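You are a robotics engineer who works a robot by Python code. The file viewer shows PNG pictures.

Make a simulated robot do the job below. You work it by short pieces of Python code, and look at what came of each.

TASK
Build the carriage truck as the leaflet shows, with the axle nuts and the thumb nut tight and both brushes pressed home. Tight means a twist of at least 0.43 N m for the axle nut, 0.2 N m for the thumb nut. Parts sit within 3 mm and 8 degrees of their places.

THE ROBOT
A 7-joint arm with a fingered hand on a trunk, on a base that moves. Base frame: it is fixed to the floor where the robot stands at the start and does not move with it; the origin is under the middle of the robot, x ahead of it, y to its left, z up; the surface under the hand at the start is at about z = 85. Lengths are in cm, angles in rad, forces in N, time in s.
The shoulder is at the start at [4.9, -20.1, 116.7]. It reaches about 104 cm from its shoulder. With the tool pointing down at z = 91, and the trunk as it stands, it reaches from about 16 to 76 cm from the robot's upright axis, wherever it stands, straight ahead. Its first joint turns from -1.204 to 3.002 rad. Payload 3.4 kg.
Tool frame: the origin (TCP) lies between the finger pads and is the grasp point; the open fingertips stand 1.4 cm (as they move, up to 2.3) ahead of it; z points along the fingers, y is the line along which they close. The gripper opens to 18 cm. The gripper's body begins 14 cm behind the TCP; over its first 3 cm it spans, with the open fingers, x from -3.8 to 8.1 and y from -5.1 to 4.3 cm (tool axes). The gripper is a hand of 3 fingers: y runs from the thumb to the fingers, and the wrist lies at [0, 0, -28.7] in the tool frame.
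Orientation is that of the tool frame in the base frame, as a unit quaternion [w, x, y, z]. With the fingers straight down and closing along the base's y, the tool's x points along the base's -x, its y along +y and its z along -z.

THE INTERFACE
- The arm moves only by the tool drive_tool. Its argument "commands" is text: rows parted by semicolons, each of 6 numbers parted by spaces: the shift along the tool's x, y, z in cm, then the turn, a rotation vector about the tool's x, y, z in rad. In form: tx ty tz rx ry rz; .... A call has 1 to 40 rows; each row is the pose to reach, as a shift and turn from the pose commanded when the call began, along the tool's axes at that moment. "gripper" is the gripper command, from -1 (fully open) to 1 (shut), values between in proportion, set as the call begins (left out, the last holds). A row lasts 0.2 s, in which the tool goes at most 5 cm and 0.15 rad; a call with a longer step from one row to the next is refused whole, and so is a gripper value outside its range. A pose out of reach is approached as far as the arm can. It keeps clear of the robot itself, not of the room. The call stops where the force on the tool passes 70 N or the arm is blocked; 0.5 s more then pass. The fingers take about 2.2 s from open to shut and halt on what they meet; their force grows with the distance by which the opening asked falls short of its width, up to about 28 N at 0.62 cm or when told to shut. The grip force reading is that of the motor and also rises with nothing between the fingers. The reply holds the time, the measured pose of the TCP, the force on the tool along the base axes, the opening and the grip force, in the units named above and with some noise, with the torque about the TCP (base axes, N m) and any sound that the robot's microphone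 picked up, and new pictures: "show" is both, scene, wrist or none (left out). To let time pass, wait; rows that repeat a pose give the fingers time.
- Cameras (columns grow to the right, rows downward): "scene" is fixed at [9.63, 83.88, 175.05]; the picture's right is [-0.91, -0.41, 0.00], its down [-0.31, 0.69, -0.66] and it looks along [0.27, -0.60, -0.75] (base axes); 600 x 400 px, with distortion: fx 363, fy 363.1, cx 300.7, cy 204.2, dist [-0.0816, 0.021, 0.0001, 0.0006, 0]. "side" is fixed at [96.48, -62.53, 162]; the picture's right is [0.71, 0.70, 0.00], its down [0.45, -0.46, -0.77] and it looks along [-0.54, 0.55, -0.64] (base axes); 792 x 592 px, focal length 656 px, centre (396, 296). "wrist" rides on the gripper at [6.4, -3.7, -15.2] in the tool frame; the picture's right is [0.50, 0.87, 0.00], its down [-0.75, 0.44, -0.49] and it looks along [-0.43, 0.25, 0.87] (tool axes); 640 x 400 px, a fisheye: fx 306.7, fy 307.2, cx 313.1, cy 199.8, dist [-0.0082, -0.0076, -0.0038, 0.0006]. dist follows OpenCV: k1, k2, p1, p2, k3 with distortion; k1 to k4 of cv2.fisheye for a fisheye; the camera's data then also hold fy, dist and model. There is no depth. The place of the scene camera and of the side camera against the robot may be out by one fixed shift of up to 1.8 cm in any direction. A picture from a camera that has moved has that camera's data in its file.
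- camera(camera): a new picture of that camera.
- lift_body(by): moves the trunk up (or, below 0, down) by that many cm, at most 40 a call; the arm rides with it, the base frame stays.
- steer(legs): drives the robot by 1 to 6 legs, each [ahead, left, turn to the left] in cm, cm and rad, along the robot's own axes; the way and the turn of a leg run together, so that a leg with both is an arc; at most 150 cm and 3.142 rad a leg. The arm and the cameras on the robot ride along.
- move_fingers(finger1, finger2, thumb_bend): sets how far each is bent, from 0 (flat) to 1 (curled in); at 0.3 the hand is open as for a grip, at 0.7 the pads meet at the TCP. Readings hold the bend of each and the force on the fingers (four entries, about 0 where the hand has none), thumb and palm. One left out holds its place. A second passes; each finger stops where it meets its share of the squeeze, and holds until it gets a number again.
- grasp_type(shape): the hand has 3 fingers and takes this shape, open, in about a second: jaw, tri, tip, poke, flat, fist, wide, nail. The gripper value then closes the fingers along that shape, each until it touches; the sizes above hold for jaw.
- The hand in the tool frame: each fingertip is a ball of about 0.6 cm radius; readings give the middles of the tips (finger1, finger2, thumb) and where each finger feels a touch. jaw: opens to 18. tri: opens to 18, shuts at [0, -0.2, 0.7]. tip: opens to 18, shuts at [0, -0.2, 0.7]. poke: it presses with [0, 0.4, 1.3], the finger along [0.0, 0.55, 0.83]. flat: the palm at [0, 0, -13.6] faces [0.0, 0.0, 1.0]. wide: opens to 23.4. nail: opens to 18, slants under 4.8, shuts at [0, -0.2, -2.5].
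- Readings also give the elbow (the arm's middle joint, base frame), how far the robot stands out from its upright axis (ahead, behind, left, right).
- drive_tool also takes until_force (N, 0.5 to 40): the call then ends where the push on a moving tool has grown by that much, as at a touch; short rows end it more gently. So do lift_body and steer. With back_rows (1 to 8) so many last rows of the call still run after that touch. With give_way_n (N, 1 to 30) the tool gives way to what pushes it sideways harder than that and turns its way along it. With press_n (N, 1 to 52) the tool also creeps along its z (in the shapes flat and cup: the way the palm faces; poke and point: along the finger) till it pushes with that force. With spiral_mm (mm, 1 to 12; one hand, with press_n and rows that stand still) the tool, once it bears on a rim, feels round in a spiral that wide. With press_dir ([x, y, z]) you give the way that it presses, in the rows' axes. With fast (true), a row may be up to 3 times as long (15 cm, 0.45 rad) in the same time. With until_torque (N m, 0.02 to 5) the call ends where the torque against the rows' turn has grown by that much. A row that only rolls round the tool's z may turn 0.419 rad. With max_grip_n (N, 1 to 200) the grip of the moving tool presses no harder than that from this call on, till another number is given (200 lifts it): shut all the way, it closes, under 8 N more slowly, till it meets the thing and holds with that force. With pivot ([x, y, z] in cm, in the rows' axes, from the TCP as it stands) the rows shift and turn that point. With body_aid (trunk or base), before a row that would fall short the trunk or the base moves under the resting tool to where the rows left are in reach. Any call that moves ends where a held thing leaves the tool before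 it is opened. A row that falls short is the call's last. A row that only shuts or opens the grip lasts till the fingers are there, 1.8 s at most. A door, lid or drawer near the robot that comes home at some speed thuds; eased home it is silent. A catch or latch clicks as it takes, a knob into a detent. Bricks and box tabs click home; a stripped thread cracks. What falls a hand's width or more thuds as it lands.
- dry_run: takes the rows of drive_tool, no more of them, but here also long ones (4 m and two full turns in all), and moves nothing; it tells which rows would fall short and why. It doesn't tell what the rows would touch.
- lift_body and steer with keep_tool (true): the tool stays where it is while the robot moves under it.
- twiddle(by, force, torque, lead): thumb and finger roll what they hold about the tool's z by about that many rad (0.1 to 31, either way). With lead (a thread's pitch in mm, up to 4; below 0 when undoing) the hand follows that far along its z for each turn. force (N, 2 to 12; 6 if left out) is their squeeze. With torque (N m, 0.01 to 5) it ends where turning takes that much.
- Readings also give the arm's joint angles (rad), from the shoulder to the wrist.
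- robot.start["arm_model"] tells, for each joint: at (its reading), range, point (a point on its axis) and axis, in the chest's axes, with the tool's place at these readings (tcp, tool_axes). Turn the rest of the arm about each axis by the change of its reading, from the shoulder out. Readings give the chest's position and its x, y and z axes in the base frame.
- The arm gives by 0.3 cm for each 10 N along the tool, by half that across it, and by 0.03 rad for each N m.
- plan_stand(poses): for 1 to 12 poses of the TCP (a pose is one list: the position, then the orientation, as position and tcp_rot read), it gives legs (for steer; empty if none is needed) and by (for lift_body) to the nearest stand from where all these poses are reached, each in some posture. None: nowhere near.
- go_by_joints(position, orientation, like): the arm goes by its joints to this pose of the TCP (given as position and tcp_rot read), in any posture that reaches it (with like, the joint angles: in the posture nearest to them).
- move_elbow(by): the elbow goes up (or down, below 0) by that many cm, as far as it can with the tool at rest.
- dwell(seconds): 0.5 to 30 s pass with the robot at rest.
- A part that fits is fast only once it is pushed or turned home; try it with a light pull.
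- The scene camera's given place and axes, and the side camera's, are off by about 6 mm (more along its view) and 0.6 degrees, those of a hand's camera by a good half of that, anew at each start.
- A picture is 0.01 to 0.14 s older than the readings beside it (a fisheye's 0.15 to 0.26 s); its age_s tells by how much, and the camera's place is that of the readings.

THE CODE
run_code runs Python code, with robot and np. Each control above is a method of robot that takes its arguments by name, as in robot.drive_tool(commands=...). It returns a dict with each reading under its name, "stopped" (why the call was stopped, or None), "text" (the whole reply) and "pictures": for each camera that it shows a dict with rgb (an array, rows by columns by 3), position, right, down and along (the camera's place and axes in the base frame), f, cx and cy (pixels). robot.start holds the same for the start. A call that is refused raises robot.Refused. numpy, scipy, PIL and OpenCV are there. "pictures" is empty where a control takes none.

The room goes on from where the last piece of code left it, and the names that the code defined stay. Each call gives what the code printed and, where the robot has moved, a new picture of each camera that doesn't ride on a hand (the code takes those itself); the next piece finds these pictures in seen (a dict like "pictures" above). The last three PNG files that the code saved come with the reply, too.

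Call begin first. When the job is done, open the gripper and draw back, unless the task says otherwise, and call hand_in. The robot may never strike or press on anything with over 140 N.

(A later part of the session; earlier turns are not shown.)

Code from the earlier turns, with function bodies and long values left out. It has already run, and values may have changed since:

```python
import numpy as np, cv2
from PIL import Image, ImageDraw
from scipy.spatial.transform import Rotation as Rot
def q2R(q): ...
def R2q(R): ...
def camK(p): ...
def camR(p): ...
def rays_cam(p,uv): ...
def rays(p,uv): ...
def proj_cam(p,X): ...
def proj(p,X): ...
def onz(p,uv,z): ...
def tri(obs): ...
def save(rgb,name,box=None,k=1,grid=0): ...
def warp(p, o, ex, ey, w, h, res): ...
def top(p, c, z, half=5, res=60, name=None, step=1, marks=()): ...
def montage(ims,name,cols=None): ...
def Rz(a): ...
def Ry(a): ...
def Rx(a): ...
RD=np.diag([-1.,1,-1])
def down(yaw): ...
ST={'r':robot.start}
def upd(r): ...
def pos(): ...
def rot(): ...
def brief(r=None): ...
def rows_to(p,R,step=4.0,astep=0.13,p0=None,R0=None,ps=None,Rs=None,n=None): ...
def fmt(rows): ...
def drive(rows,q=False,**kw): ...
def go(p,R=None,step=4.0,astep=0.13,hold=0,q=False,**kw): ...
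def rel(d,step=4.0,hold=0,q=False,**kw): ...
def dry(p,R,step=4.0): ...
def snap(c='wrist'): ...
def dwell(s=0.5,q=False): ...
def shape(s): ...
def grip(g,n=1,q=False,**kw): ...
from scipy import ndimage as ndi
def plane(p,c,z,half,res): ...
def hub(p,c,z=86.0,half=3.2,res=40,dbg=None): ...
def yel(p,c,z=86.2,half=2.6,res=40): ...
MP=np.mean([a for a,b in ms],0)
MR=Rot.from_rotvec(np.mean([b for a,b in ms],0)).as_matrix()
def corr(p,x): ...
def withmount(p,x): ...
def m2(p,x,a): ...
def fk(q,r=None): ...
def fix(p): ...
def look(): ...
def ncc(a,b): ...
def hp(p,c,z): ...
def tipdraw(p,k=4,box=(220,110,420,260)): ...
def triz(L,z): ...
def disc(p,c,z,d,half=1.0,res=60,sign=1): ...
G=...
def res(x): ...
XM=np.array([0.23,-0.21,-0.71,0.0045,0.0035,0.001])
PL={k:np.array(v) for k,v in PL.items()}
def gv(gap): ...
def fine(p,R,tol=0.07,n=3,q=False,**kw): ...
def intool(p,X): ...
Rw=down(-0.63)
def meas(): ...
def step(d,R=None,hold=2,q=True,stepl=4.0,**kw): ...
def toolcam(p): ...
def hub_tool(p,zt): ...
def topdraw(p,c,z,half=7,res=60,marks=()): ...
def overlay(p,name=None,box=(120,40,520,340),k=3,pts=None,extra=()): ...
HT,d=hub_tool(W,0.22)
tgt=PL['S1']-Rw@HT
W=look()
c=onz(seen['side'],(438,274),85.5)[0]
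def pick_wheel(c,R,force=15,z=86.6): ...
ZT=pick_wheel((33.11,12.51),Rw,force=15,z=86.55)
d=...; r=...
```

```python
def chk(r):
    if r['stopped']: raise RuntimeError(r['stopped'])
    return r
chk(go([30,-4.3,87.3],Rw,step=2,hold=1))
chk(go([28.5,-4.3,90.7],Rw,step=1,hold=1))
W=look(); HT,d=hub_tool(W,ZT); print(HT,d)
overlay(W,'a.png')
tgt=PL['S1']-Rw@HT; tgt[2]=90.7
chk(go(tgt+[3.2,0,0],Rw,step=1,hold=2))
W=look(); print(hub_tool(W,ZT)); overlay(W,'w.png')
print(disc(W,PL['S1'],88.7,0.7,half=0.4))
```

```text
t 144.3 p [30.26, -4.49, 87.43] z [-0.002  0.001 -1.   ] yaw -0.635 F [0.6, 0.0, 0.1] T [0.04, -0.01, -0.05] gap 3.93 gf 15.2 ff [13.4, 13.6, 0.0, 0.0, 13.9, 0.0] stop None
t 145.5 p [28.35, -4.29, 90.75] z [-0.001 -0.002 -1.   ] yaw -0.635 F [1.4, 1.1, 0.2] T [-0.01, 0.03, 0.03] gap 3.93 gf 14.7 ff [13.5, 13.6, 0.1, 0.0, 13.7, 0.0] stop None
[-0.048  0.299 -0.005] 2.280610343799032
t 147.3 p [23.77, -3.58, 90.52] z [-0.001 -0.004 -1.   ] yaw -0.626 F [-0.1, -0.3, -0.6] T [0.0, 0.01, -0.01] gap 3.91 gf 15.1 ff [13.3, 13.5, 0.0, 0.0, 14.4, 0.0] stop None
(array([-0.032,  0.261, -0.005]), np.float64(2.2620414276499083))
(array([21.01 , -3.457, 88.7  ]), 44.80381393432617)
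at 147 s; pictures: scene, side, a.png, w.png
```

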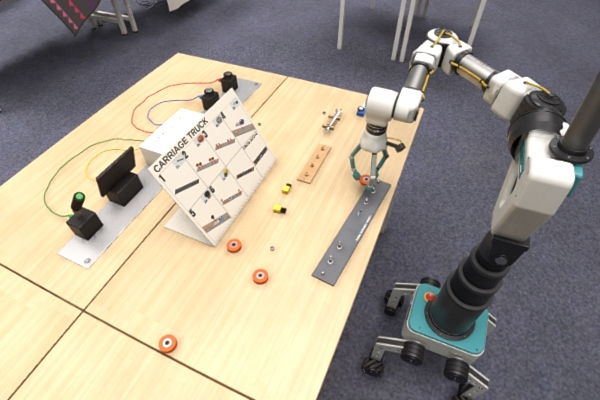

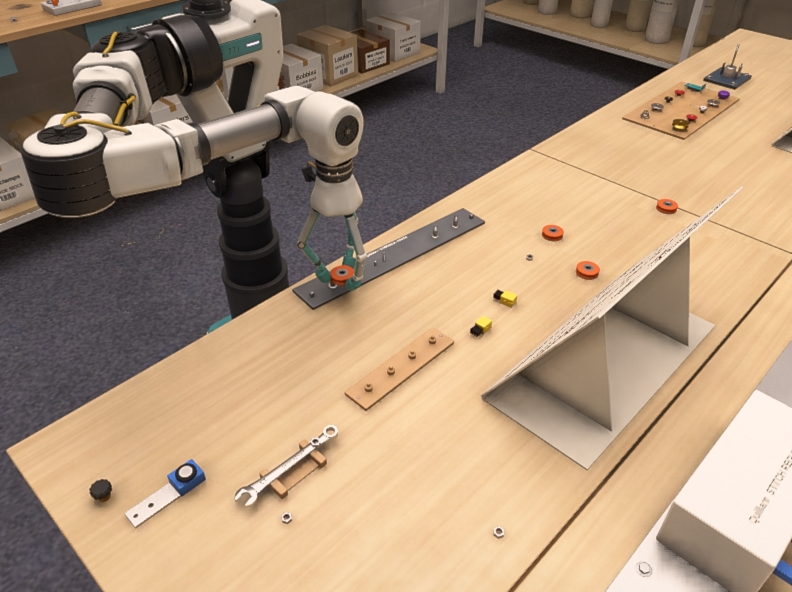

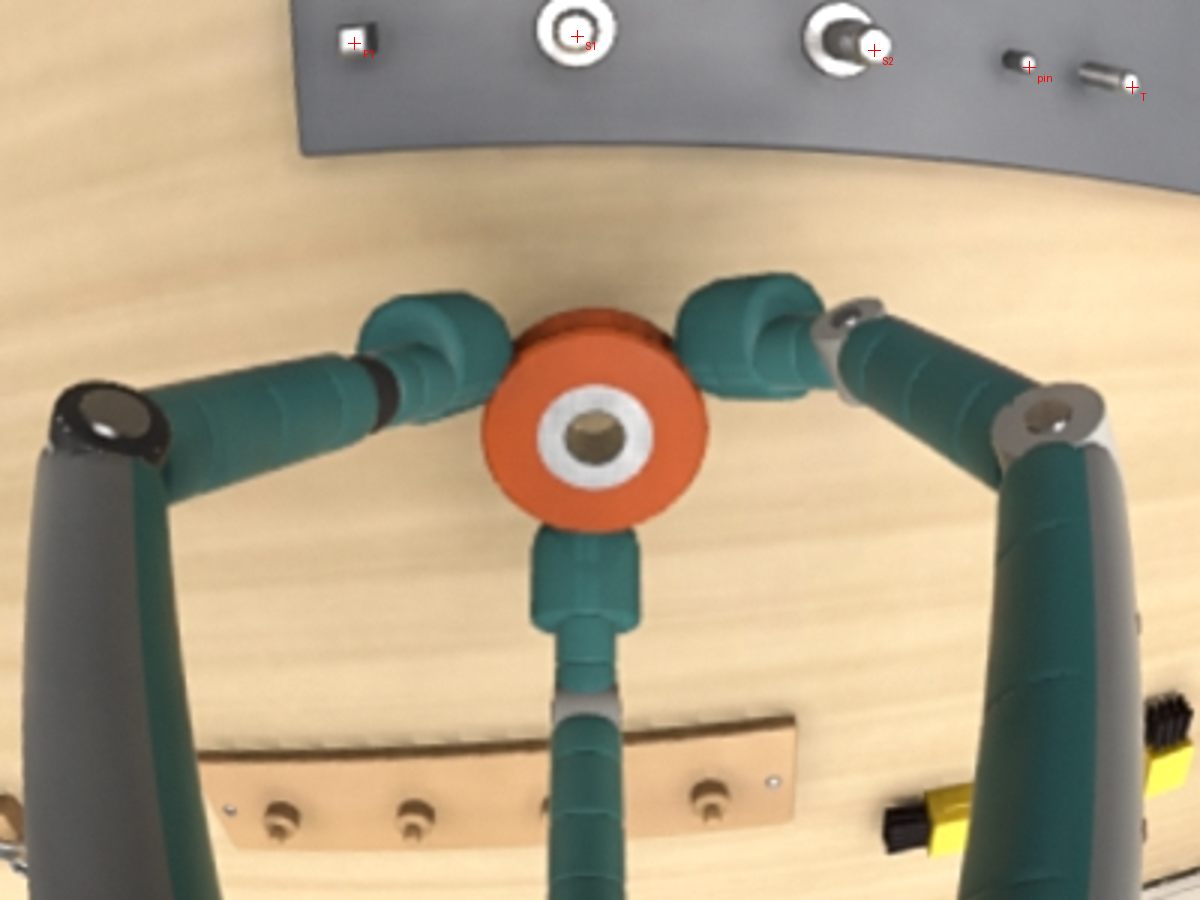

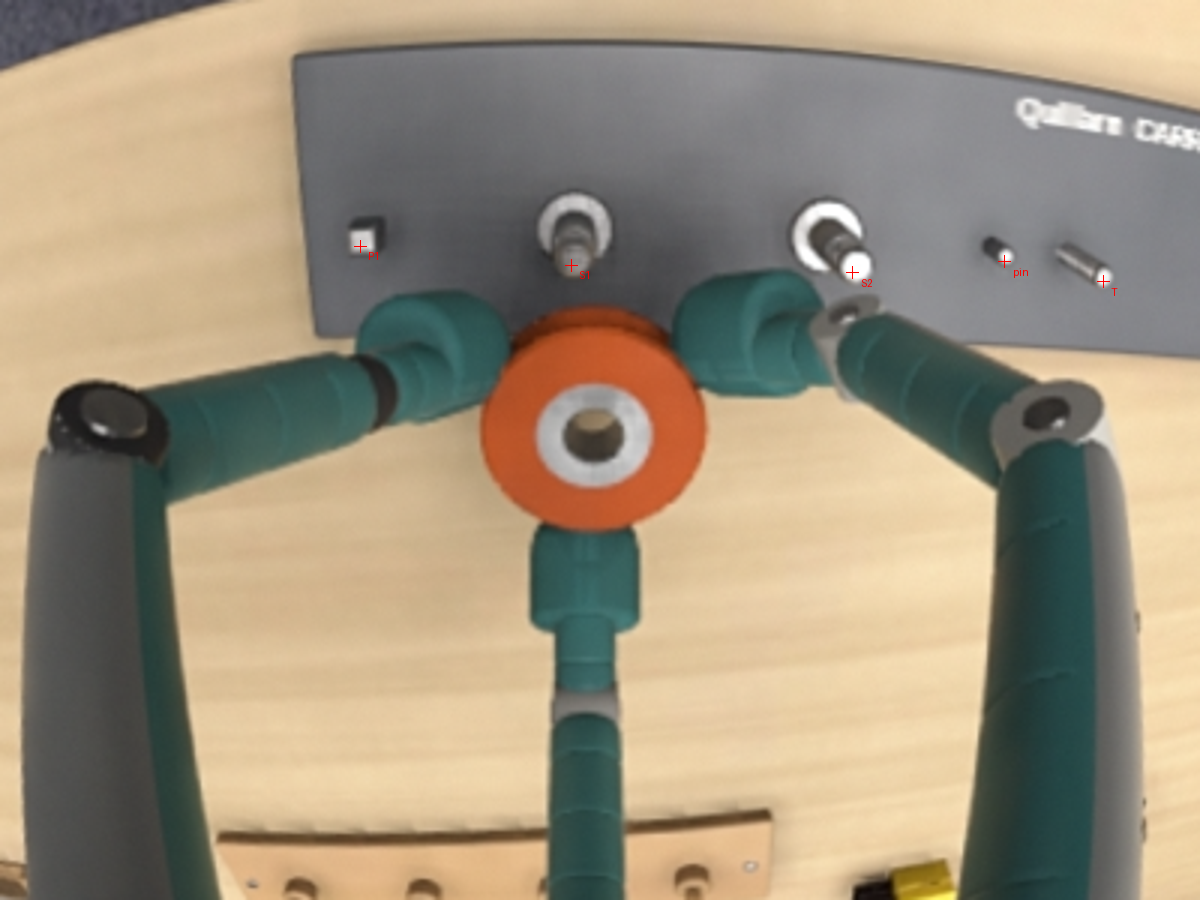

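```python
def rect(p,reg,z,res):
    x0,x1,y0,y1=reg
    return warp(p,[x1,y1,z],[0,-1,0],[-1,0,0],y1-y0,x1-x0,res)
def validmask(p,reg,z,res,rowmax=122):
    m=np.zeros(p['rgb'].shape[:2],np.uint8); m[2:rowmax,95:540]=255
    q=dict(p); q['rgb']=m
    return rect(q,reg,z,res)>250
def reg2(Wa,Wb,reg,z=85.6,res=30,rng=0.6,ra=122,rb=122,show=None):
    # returns d: a point at X in Wa's frame shows at X+d in Wb's frame
    A=rect(Wa,reg,z,res).astype(np.float32).mean(2); B=rect(Wb,reg,z,res).astype(np.float32).mean(2)
    m=validmask(Wa,reg,z,res,ra)&validmask(Wb,reg,z,res,rb); k=int(rng*res)
    m=ndi.binary_erosion(m,iterations=k+4)
    f=lambda I: ndi.gaussian_filter(np.log(I+20),1.5)-ndi.gaussian_filter(np.log(I+20),5)
    A=f(A);B=f(B); a=A[m]
    S=np.zeros((2*k+1,2*k+1)); iy,ix=np.nonzero(m)
    for i in range(-k,k+1):
        for j in range(-k,k+1):
            S[i+k,j+k]=ncc(a,B[iy+i,ix+j])
    i,j=np.unravel_index(np.argmax(S),S.shape)
    def sub(a,b,c): return 0.5*(a-c)/(a-2*b+c)
    di=sub(*S[i-1:i+2,j]) if 0<i<2*k else 0; dj=sub(*S[i,j-1:j+2]) if 0<j<2*k else 0
    if show: montage([Image.fromarray(np.clip(128+X*600*m,0,255).astype(np.uint8)) for X in (A,B)],show,1)
    return np.array([-(i+di-k)/res,-(j+dj-k)/res,0]),float(S.max())
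def plate_off(W,names):
    o=[]
    for n in names:
        X,sc=disc(W,PL[n],PL[n][2],G[n][1],half=0.45); o.append(X-PL[n]); print('  ',n,(X-PL[n])[:2],round(sc))
    return np.median(o,0)
Wa=W; off=plate_off(Wa,['P1','S1','S2','pin','T'])
Sa=PL['S1']+off
def held(W,HT): return W['TP']+W['TR']@HT
HT=hub_tool(W,ZT)[0]
d=Sa-held(W,HT); d[2]=0; chk(step(d,stepl=1))
for it in range(3):
    W=look(); HT=hub_tool(W,ZT)[0]
    dd,sc=reg2(Wa,W,(13.5,20,-12,10),show='a.png')
    e=Sa+dd-held(W,HT); print(dd,sc,'err',e,HT)
    if np.hypot(*e[:2])<0.05: break
    e[2]=0; chk(step(e))
overlay(W,'w.png')
```

```text
P1 [-0.117  0.083] 111
   S1 [-0.05   0.083] 45
   S2 [-0.117  0.083] 117
   pin [-0.12  0.03] 107
   T [-0.097  0.02 ] 99
[-0.106 -0.479  0.   ] 0.8553332686424255 err [-0.27  -0.433 -1.803] [-0.062  0.226 -0.005]
[-0.034 -0.6    0.   ] 0.8079285621643066 err [ 0.174 -0.093 -1.972] [-0.049  0.229 -0.005]
[-0.025 -0.6    0.   ] 0.8482122421264648 err [-0.017  0.017 -1.885] [-0.033  0.229 -0.005]
at 150 s; pictures: scene, side, a.png, w.png
```

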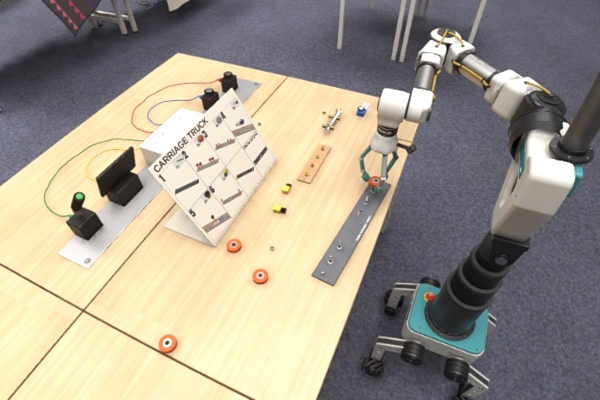

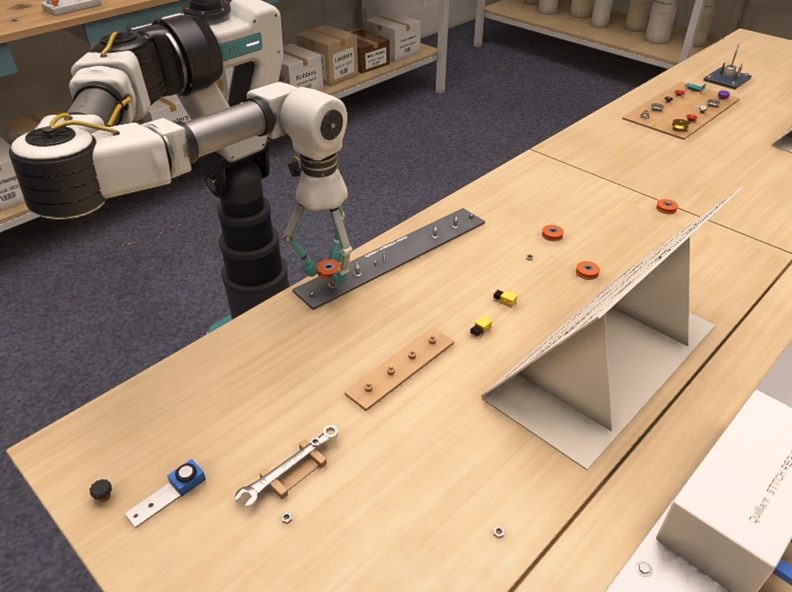

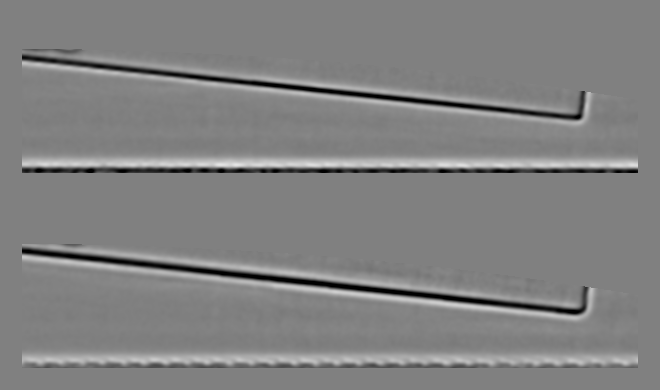

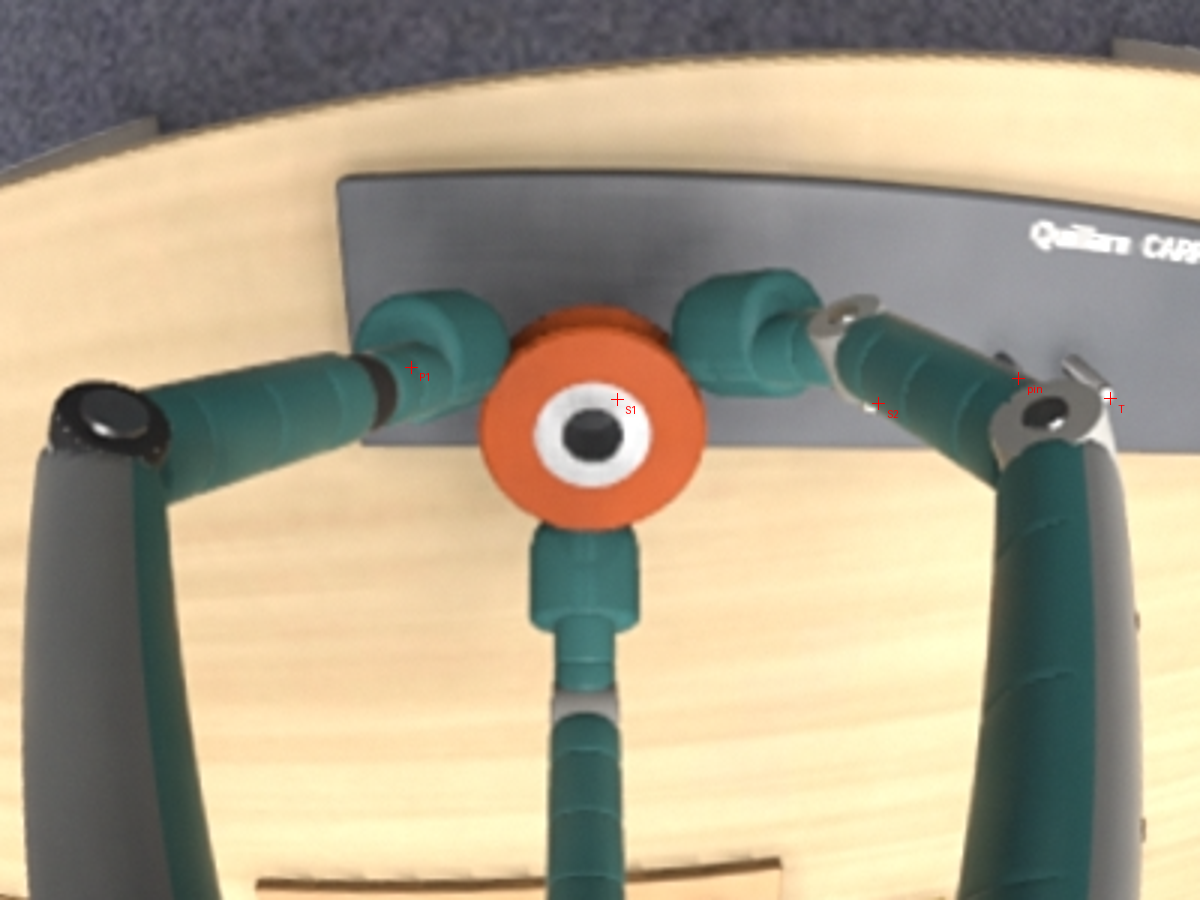

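```python
def regs(Wa,W,R,**kw):
    o=[reg2(Wa,W,r,**kw) for r in R]
    print('   ',[(a[:2].round(3).tolist(),round(b,2)) for a,b in o]); return np.mean([a for a,b in o],0)
RR=[(15,19.5,-11.7,-7.5),(18,22,6.5,12.5)]
for it in range(4):
    W=look(); HT=hub_tool(W,ZT)[0]
    dd=regs(Wa,W,RR,rng=0.35,ra=135,rb=135)
    e=Sa+dd-held(W,HT); print(dd,'err',e,HT)
    if np.hypot(*e[:2])<0.05: break
    e[2]=0; chk(step(e))
overlay(W,'w.png')
```

```text
[([0.019, -0.095], 0.96), ([0.117, -0.128], 0.94)]
[ 0.068 -0.111  0.   ] err [ 0.076  0.507 -1.885] [-0.034  0.229 -0.005]
    [([0.052, 0.002], 0.97), ([0.147, -0.044], 0.96)]
[ 0.099 -0.021  0.   ] err [-0.049  0.107 -1.853] [-0.037  0.233 -0.005]
    [([0.066, -0.059], 0.97), ([0.155, -0.055], 0.94)]
[ 0.111 -0.057  0.   ] err [-0.005  0.053 -1.867] [-0.068  0.22  -0.005]
    [([0.114, -0.065], 0.97), ([0.202, 0.009], 0.96)]
[ 0.158 -0.028  0.   ] err [ 0.027 -0.023 -2.007] [-0.065  0.218 -0.005]
at 152 s; pictures: scene, side, w.png
```

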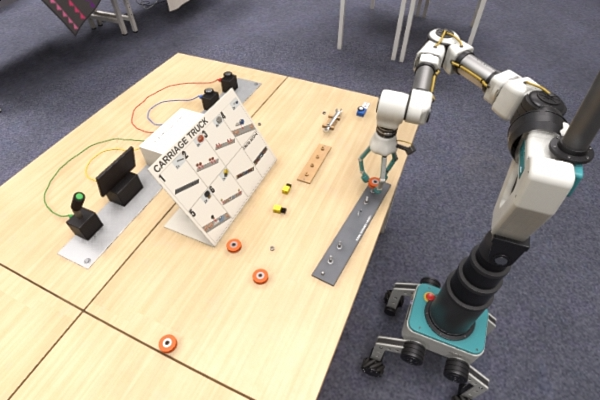

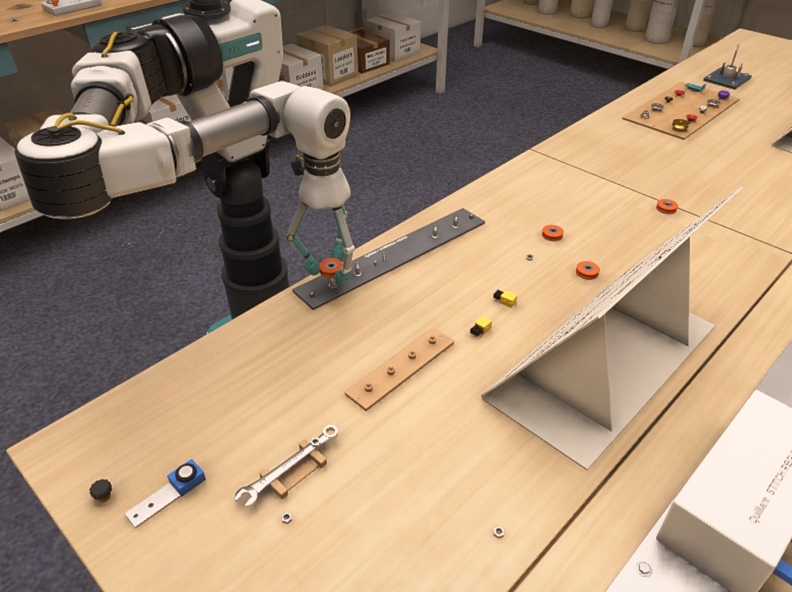

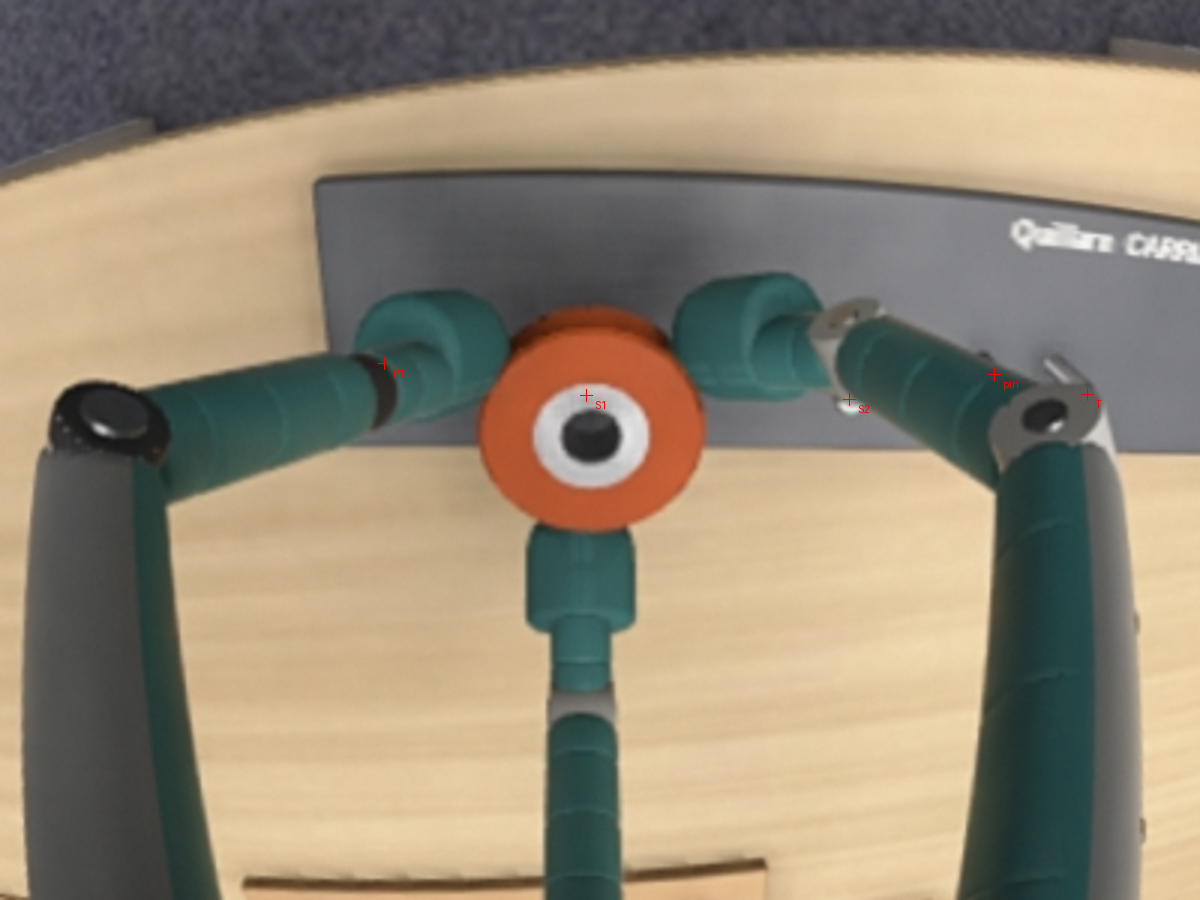

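```python
r=step([0,0,-0.45],stepl=0.2,until_force=3,q=False)
W=look(); HT=hub_tool(W,ZT)[0]; dd=regs(Wa,W,RR,rng=0.35,ra=135,rb=135); e=Sa+dd-held(W,HT); print(e)
if not r['stopped']:
    e[2]=-1.3
    r=step(e,stepl=0.15,until_force=3,q=False)
W=look(); print(hub_tool(W,ZT)); overlay(W,'w.png',box=(240,110,400,230),k=7)
```

```text
t 153.5 p [20.64, -3.54, 90.27] z [-0.001 -0.004 -1.   ] yaw -0.626 F [0.5, 0.1, -1.1] T [-0.04, 0.0, 0.0] gap 3.91 gf 15.2 ff [13.4, 13.2, 0.0, 0.1, 13.9, 0.1] stop None
    [([-0.005, -0.084], 0.96), ([0.106, -0.037], 0.98)]
[ 0.153 -0.113 -1.568]
t 156.1 p [20.88, -3.69, 88.9] z [-0.001 -0.004 -1.   ] yaw -0.626 F [0.0, 0.4, 0.6] T [0.02, -0.02, -0.01] gap 3.87 gf 15.2 ff [12.7, 13.3, 0.0, 0.1, 13.9, 0.1] stop None
(array([-0.052,  0.194, -0.005]), np.float64(2.2820056393372075))
at 156 s; pictures: scene, side, w.png
```

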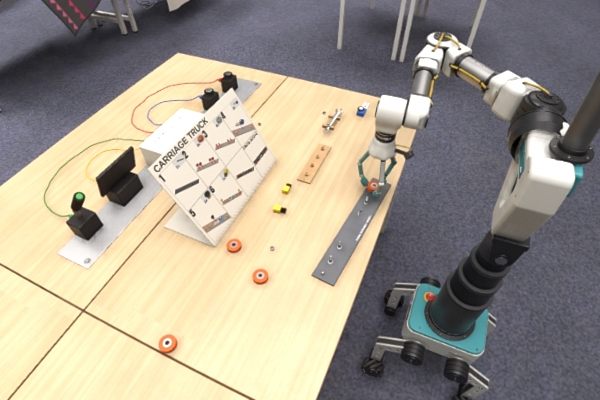

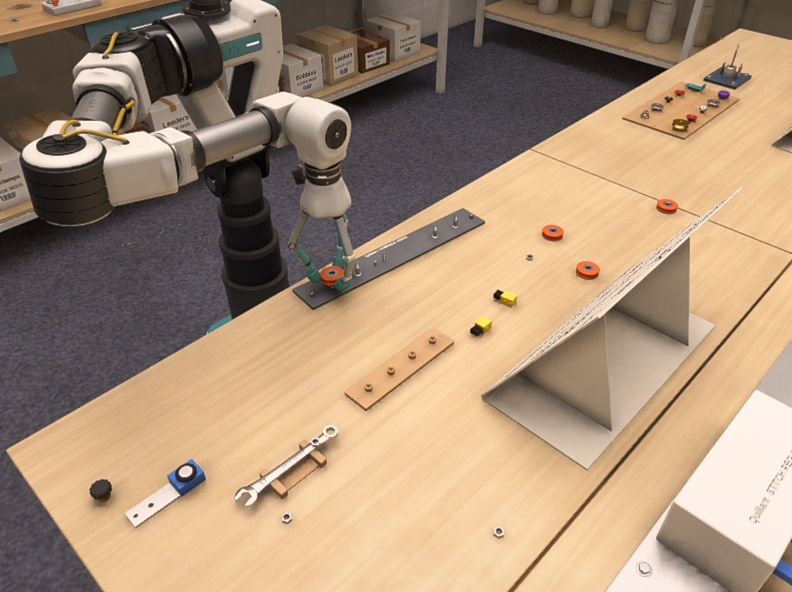

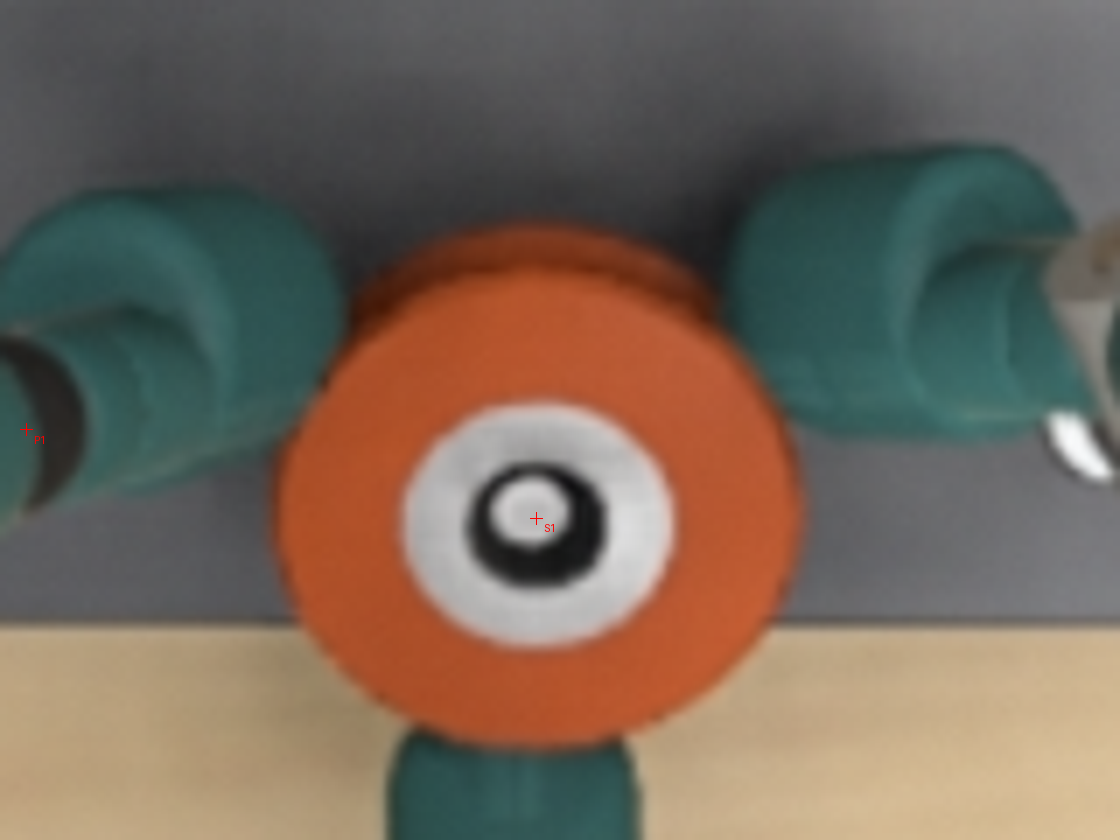

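```python
HT=hub_tool(W,ZT)[0]
X,sc=disc(W,PL['S1'],88.7,0.7,half=0.4); e=X-held(W,HT); print(e)
e[2]=-0.4; r=step(e,stepl=0.15,until_force=3,q=False)
if not r['stopped']:
    r=step([0,0,-1.6],stepl=0.15,until_force=3,q=False)
print(r['text'])
W=look(); print(hub_tool(W,ZT)); overlay(W,'w.png',box=(240,110,400,230),k=7)
```

```text
[ 0.001 -0.048 -0.201]
t 157.5 p [21.11, -3.73, 88.46] z [-0.001 -0.004 -1.   ] yaw -0.626 F [0.2, 0.6, -1.0] T [0.0, 0.0, 0.0] gap 3.9 gf 15.3 ff [13.7, 13.3, 0.1, 0.1, 14.3, 0.0] stop None
t 160.0 p [21.07, -3.53, 87.43] z [ 0.003  0.001 -1.   ] yaw -0.626 F [-1.7, 0.2, 1.1] T [0.03, 0.01, 0.0] gap 3.92 gf 14.4 ff [13.4, 13.4, 0.0, 0.0, 15.2, 0.1] stop stopped in row 10: the force on the tool changed by as much as was asked; the commanded pose now lies on the row's line, as far along as the tool got
time: 160.0
position: [21.07, -3.53, 87.43]
tcp_rot: [0.001, 0.308, 0.951, 0.001]
wrist_force: [-1.7, 0.2, 1.1]
wrist_torque: [0.03, 0.01, 0.0]
finger_gap: 3.92
finger_force: 14.4
shape: jaw
bend: [0.61, 0.62, 0.62]
finger forces: [13.4, 13.4, 0.0, 0.0, 15.2, 0.1]
fingertips: [[2.24, 1.26, 0.62], [-2.23, 1.19, 0.59], [0.03, -2.37, 0.73]]
touch: [[2.06, 0.99, 0.54], [-1.91, 1.08, 0.61], [0.02, -2.04, 0.76]]
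joint angles: [1.646, 0.756, -1.707, 2.409, 1.473, -1.482, 0.705]
elbow: [13.67, -39.35, 120.06]
joints allow a turn about the tool's z of: [2.269, -3.665]
trunk travel left (down, up): [-30.7, 23.5]
robot x, y, heading: [-20.65, 4.75, -0.007]
stands out: [48.7, 28.5, 26.1, 51.8]
chest position: [-17.97, 4.56, 120.01]
chest axes: [[0.9976, -0.0074, -0.0685], [0.0076, 1.0, 0.0038], [0.0685, -0.0043, 0.9976]]
stopped in row 10: the force on the tool changed by as much as was asked; the commanded pose now lies on the row's line, as far along as the tool got
(array([-0.032,  0.191, -0.005]), np.float64(2.2960852531905327))
at 160 s; pictures: scene, side, w.png
```

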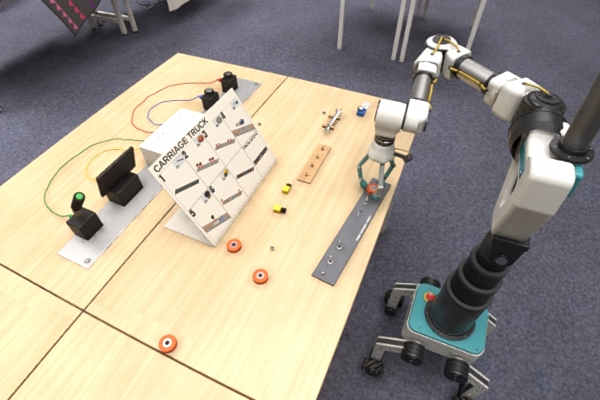

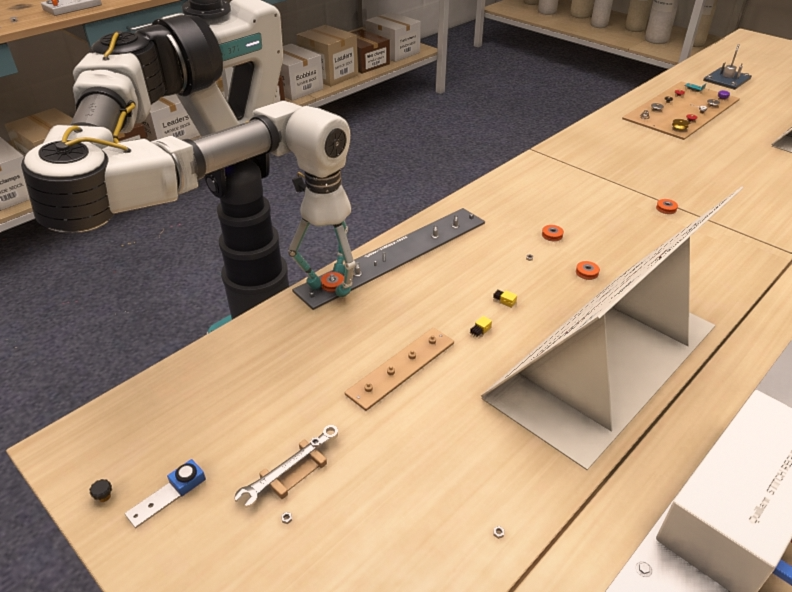

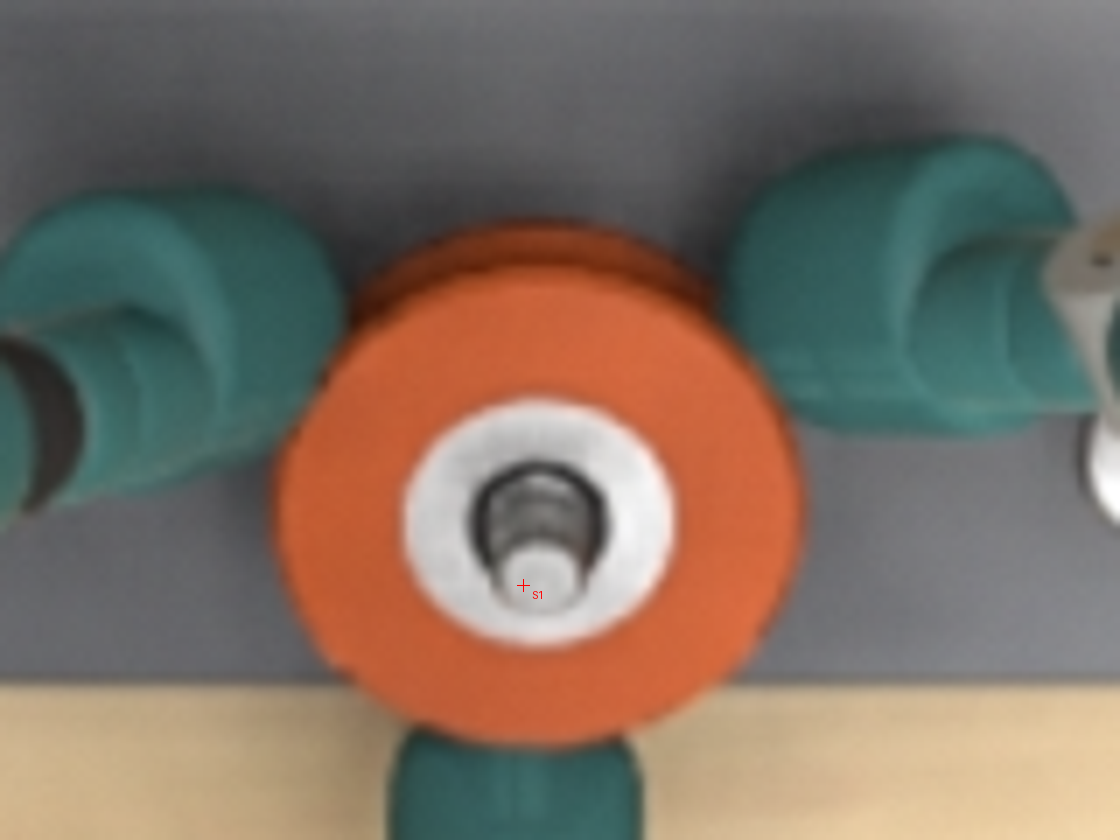

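```python
grip(gv(5.4)); W1=look()
step([0,0,4],stepl=1,q=False)
W2=look()
go([24,3,93],down(-2.1),hold=2); W3=look()
go([24,-6,93],down(0.9),hold=2); W4=look()
L=[]
for w in (W1,W2,W3,W4):
    h=hub(w,PL['S1'],87.4); print(h); L.append((w,proj(w,h[0])[0]))
print(tri(L))
montage([top(w,PL['S1'],87.4,half=3,res=70) for w in (W2,W3,W4)],'m.png')
```

```text
t 161.1 p [21.12, -3.55, 87.41] z [ 0.004  0.001 -1.   ] yaw -0.626 F [0.4, 0.9, 0.6] T [-0.01, -0.01, 0.01] gap 5.32 gf 0.0 ff [0.1, 0.0, 0.1, 0.1, 0.0, 0.1] stop None
t 162.5 p [21.04, -3.78, 91.55] z [ 0.003  0.003 -1.   ] yaw -0.626 F [0.1, 0.4, 0.6] T [-0.02, 0.0, -0.02] gap 5.29 gf 0.0 ff [0.0, 0.1, 0.1, 0.0, 0.0, 0.0] stop None
t 165.4 p [24.01, 2.97, 92.94] z [ 0.    -0.004 -1.   ] yaw -2.094 F [0.0, 0.0, -1.0] T [0.01, 0.0, -0.02] gap 5.29 gf 0.1 ff [0.0, 0.0, 0.0, 0.1, 0.1, 0.0] stop None
t 171.1 p [23.91, -5.92, 92.8] z [ 0.001 -0.002 -1.   ] yaw 0.895 F [1.3, -1.0, -1.3] T [0.01, 0.0, 0.0] gap 5.29 gf 0.0 ff [0.0, 0.0, 0.0, 0.0, 0.1, 0.0] stop None
(array([21.201, -3.412, 87.4  ]), np.float64(2.294004837251552))
(array([21.114, -3.559, 87.4  ]), np.float64(2.323132394041754))
(array([21.097, -3.625, 87.4  ]), np.float64(2.2664345982822716))
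None
Traceback (most recent call last):
  File "code30", line 9, in <module>
    h=hub(w,PL['S1'],87.4); print(h); L.append((w,proj(w,h[0])[0]))
                                                         ~^^^
TypeError: 'NoneType' object is not subscriptable
at 171 s; pictures: scene, side
```

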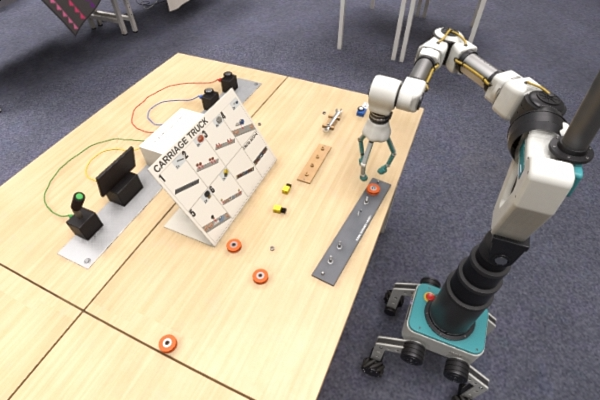

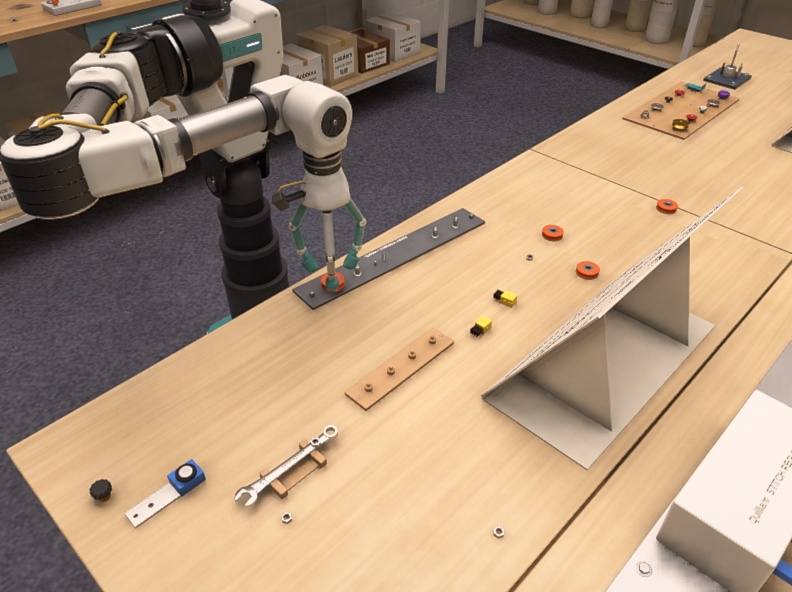

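```python
go([30,-5,97],down(-0.63))
r=upd(robot.steer(legs=[[1,53,0.007]])); brief(r); print(r['robot x, y, heading'])
for c in [(53,67.2,86.5),(52.6,34.4,86.5),(40.5,40.5,86.5),(24.4,27.9,87.4),(21.7,2.2,87.4)]:
    print(c,robot.dry_run(commands=fmt(rows_to(c,Rw,step=10,astep=0.5)))['text'])
```

```text
t 174.0 p [29.9, -4.99, 97.16] z [-0.004  0.006 -1.   ] yaw -0.628 F [0.1, -0.1, 0.3] T [0.0, 0.04, 0.04] gap 5.29 gf 0.2 ff [0.1, 0.0, 0.0, 0.0, 0.0, 0.1] stop None
t 178.1 p [31.31, 48.65, 97.15] z [-0.002  0.007 -1.   ] yaw -0.624 F [0.6, 0.2, -0.1] T [0.0, 0.01, 0.01] gap 5.29 gf 0.1 ff [0.1, 0.0, 0.0, 0.0, 0.0, 0.0] stop None
[-19.04, 58.87, -0.004]
(53, 67.2, 86.5) every row is in reach
fingertips at the last pose, as now bent (base frame): [[51.5, 70.3, 85.8], [56.1, 67.0, 85.8], [51.0, 64.7, 85.8]]
(52.6, 34.4, 86.5) every row is in reach
fingertips at the last pose, as now bent (base frame): [[51.1, 37.5, 85.9], [55.7, 34.2, 85.9], [50.6, 31.9, 85.9]]
(40.5, 40.5, 86.5) every row is in reach
fingertips at the last pose, as now bent (base frame): [[39.0, 43.6, 85.8], [43.6, 40.3, 85.8], [38.5, 38.0, 85.8]]
(24.4, 27.9, 87.4) every row is in reach
fingertips at the last pose, as now bent (base frame): [[22.9, 31.0, 86.8], [27.5, 27.7, 86.8], [22.4, 25.4, 86.8]]
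(21.7, 2.2, 87.4) every row is in reach
fingertips at the last pose, as now bent (base frame): [[20.2, 5.3, 86.8], [24.8, 2.0, 86.8], [19.7, -0.3, 86.8]]
at 178 s; pictures: scene, side
```

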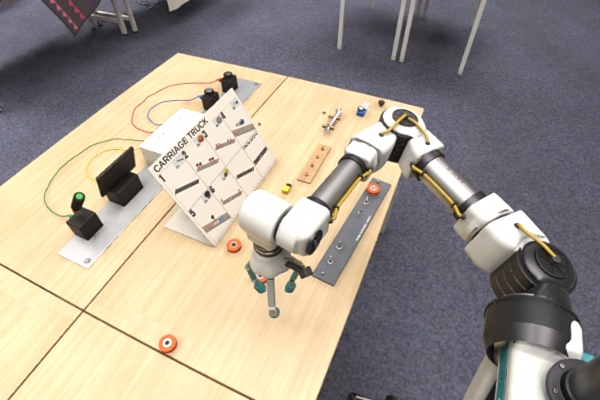

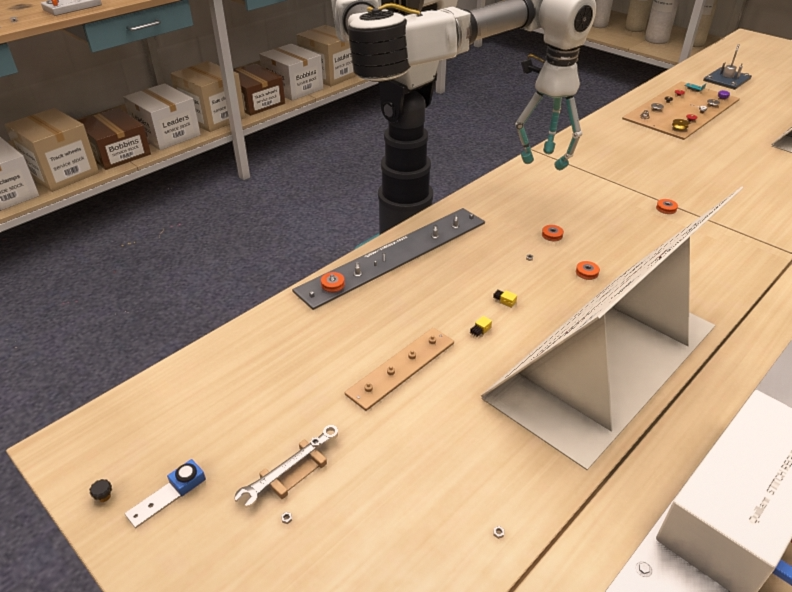

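```python
ZT=pick_wheel((40.53,40.46),Rw,force=15,z=86.6)
chk(step([0,0,1.0],stepl=0.5,q=False)); print(hub_tool(look(),ZT))
chk(go([33,28,87.6],Rw,step=2,hold=1))
chk(go([31.5,27.5,90.8],Rw,step=1,hold=1))
W=look(); HT,d=hub_tool(W,ZT); print(HT,d)
tgt=PL['S4']-Rw@HT; tgt[2]=90.7+ZT
chk(go(tgt+[3.2,-0.3,0],Rw,step=1,hold=2))
Wa=look(); print(hub_tool(Wa,ZT)); overlay(Wa,'w.png')
off=plate_off(Wa,['S3','S4','P2'])
```

```text
t 182.3 p [40.59, 40.23, 86.7] z [ 0.001 -0.004 -1.   ] yaw -0.628 F [0.4, -0.3, -0.5] T [0.01, 0.02, -0.01] gap 6.25 gf 0.0 ff [0.1, 0.0, 0.0, 0.1, 0.0, 0.1] stop None
[-0.014 -0.049  0.303]
t 184.5 p [40.58, 40.19, 86.67] z [ 0.001 -0.004 -1.   ] yaw -0.628 F [0.3, 0.4, 0.1] T [0.01, 0.0, 0.03] gap 4.0 gf 10.4 ff [10.0, 9.4, 0.0, 0.0, 9.9, 0.0] stop None
[[2.21, 1.26, 0.63], [-2.22, 1.24, 0.73], [0.02, -2.41, 0.67]] [[1.77, 1.12, 0.67], [-1.94, 1.04, 0.73], [-0.02, -1.93, 0.57]]
(array([-0.102,  0.154,  0.303]), np.float64(2.2893169889764313))
t 185.5 p [40.28, 40.22, 87.5] z [-0.001  0.003 -1.   ] yaw -0.63 F [-0.8, -0.4, 0.5] T [0.01, -0.01, -0.04] gap 4.0 gf 10.3 ff [9.9, 9.4, 0.0, 0.0, 10.1, 0.1] stop None
(array([-0.102,  0.131,  0.303]), np.float64(2.2221120830025773))
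t 187.9 p [33.18, 28.11, 88.01] z [ 0.004 -0.001 -1.   ] yaw -0.628 F [0.8, 0.6, -0.1] T [0.05, 0.02, -0.03] gap 3.99 gf 9.9 ff [9.4, 9.4, 0.0, 0.0, 10.0, 0.1] stop None
t 189.1 p [31.39, 27.4, 90.48] z [-0.005 -0.003 -1.   ] yaw -0.628 F [0.0, 0.6, -0.4] T [0.0, -0.02, 0.01] gap 3.99 gf 11.0 ff [9.3, 9.3, 0.1, 0.0, 9.9, 0.1] stop None
[-0.103  0.122  0.303] 2.301969554586823
t 191.0 p [27.41, 27.74, 90.93] z [ 0.002 -0.001 -1.   ] yaw -0.632 F [0.7, 0.3, -0.1] T [-0.01, 0.01, 0.01] gap 3.92 gf 10.8 ff [9.4, 9.2, 0.1, 0.0, 9.2, 0.0] stop None
(array([-0.075,  0.075,  0.303]), np.float64(2.3049060719273284))
   S3 [-0.05   0.017] 119
   S4 [0. 0.] 130
   P2 [-0.017  0.   ] 138
at 191 s; pictures: scene, side, w.png
```

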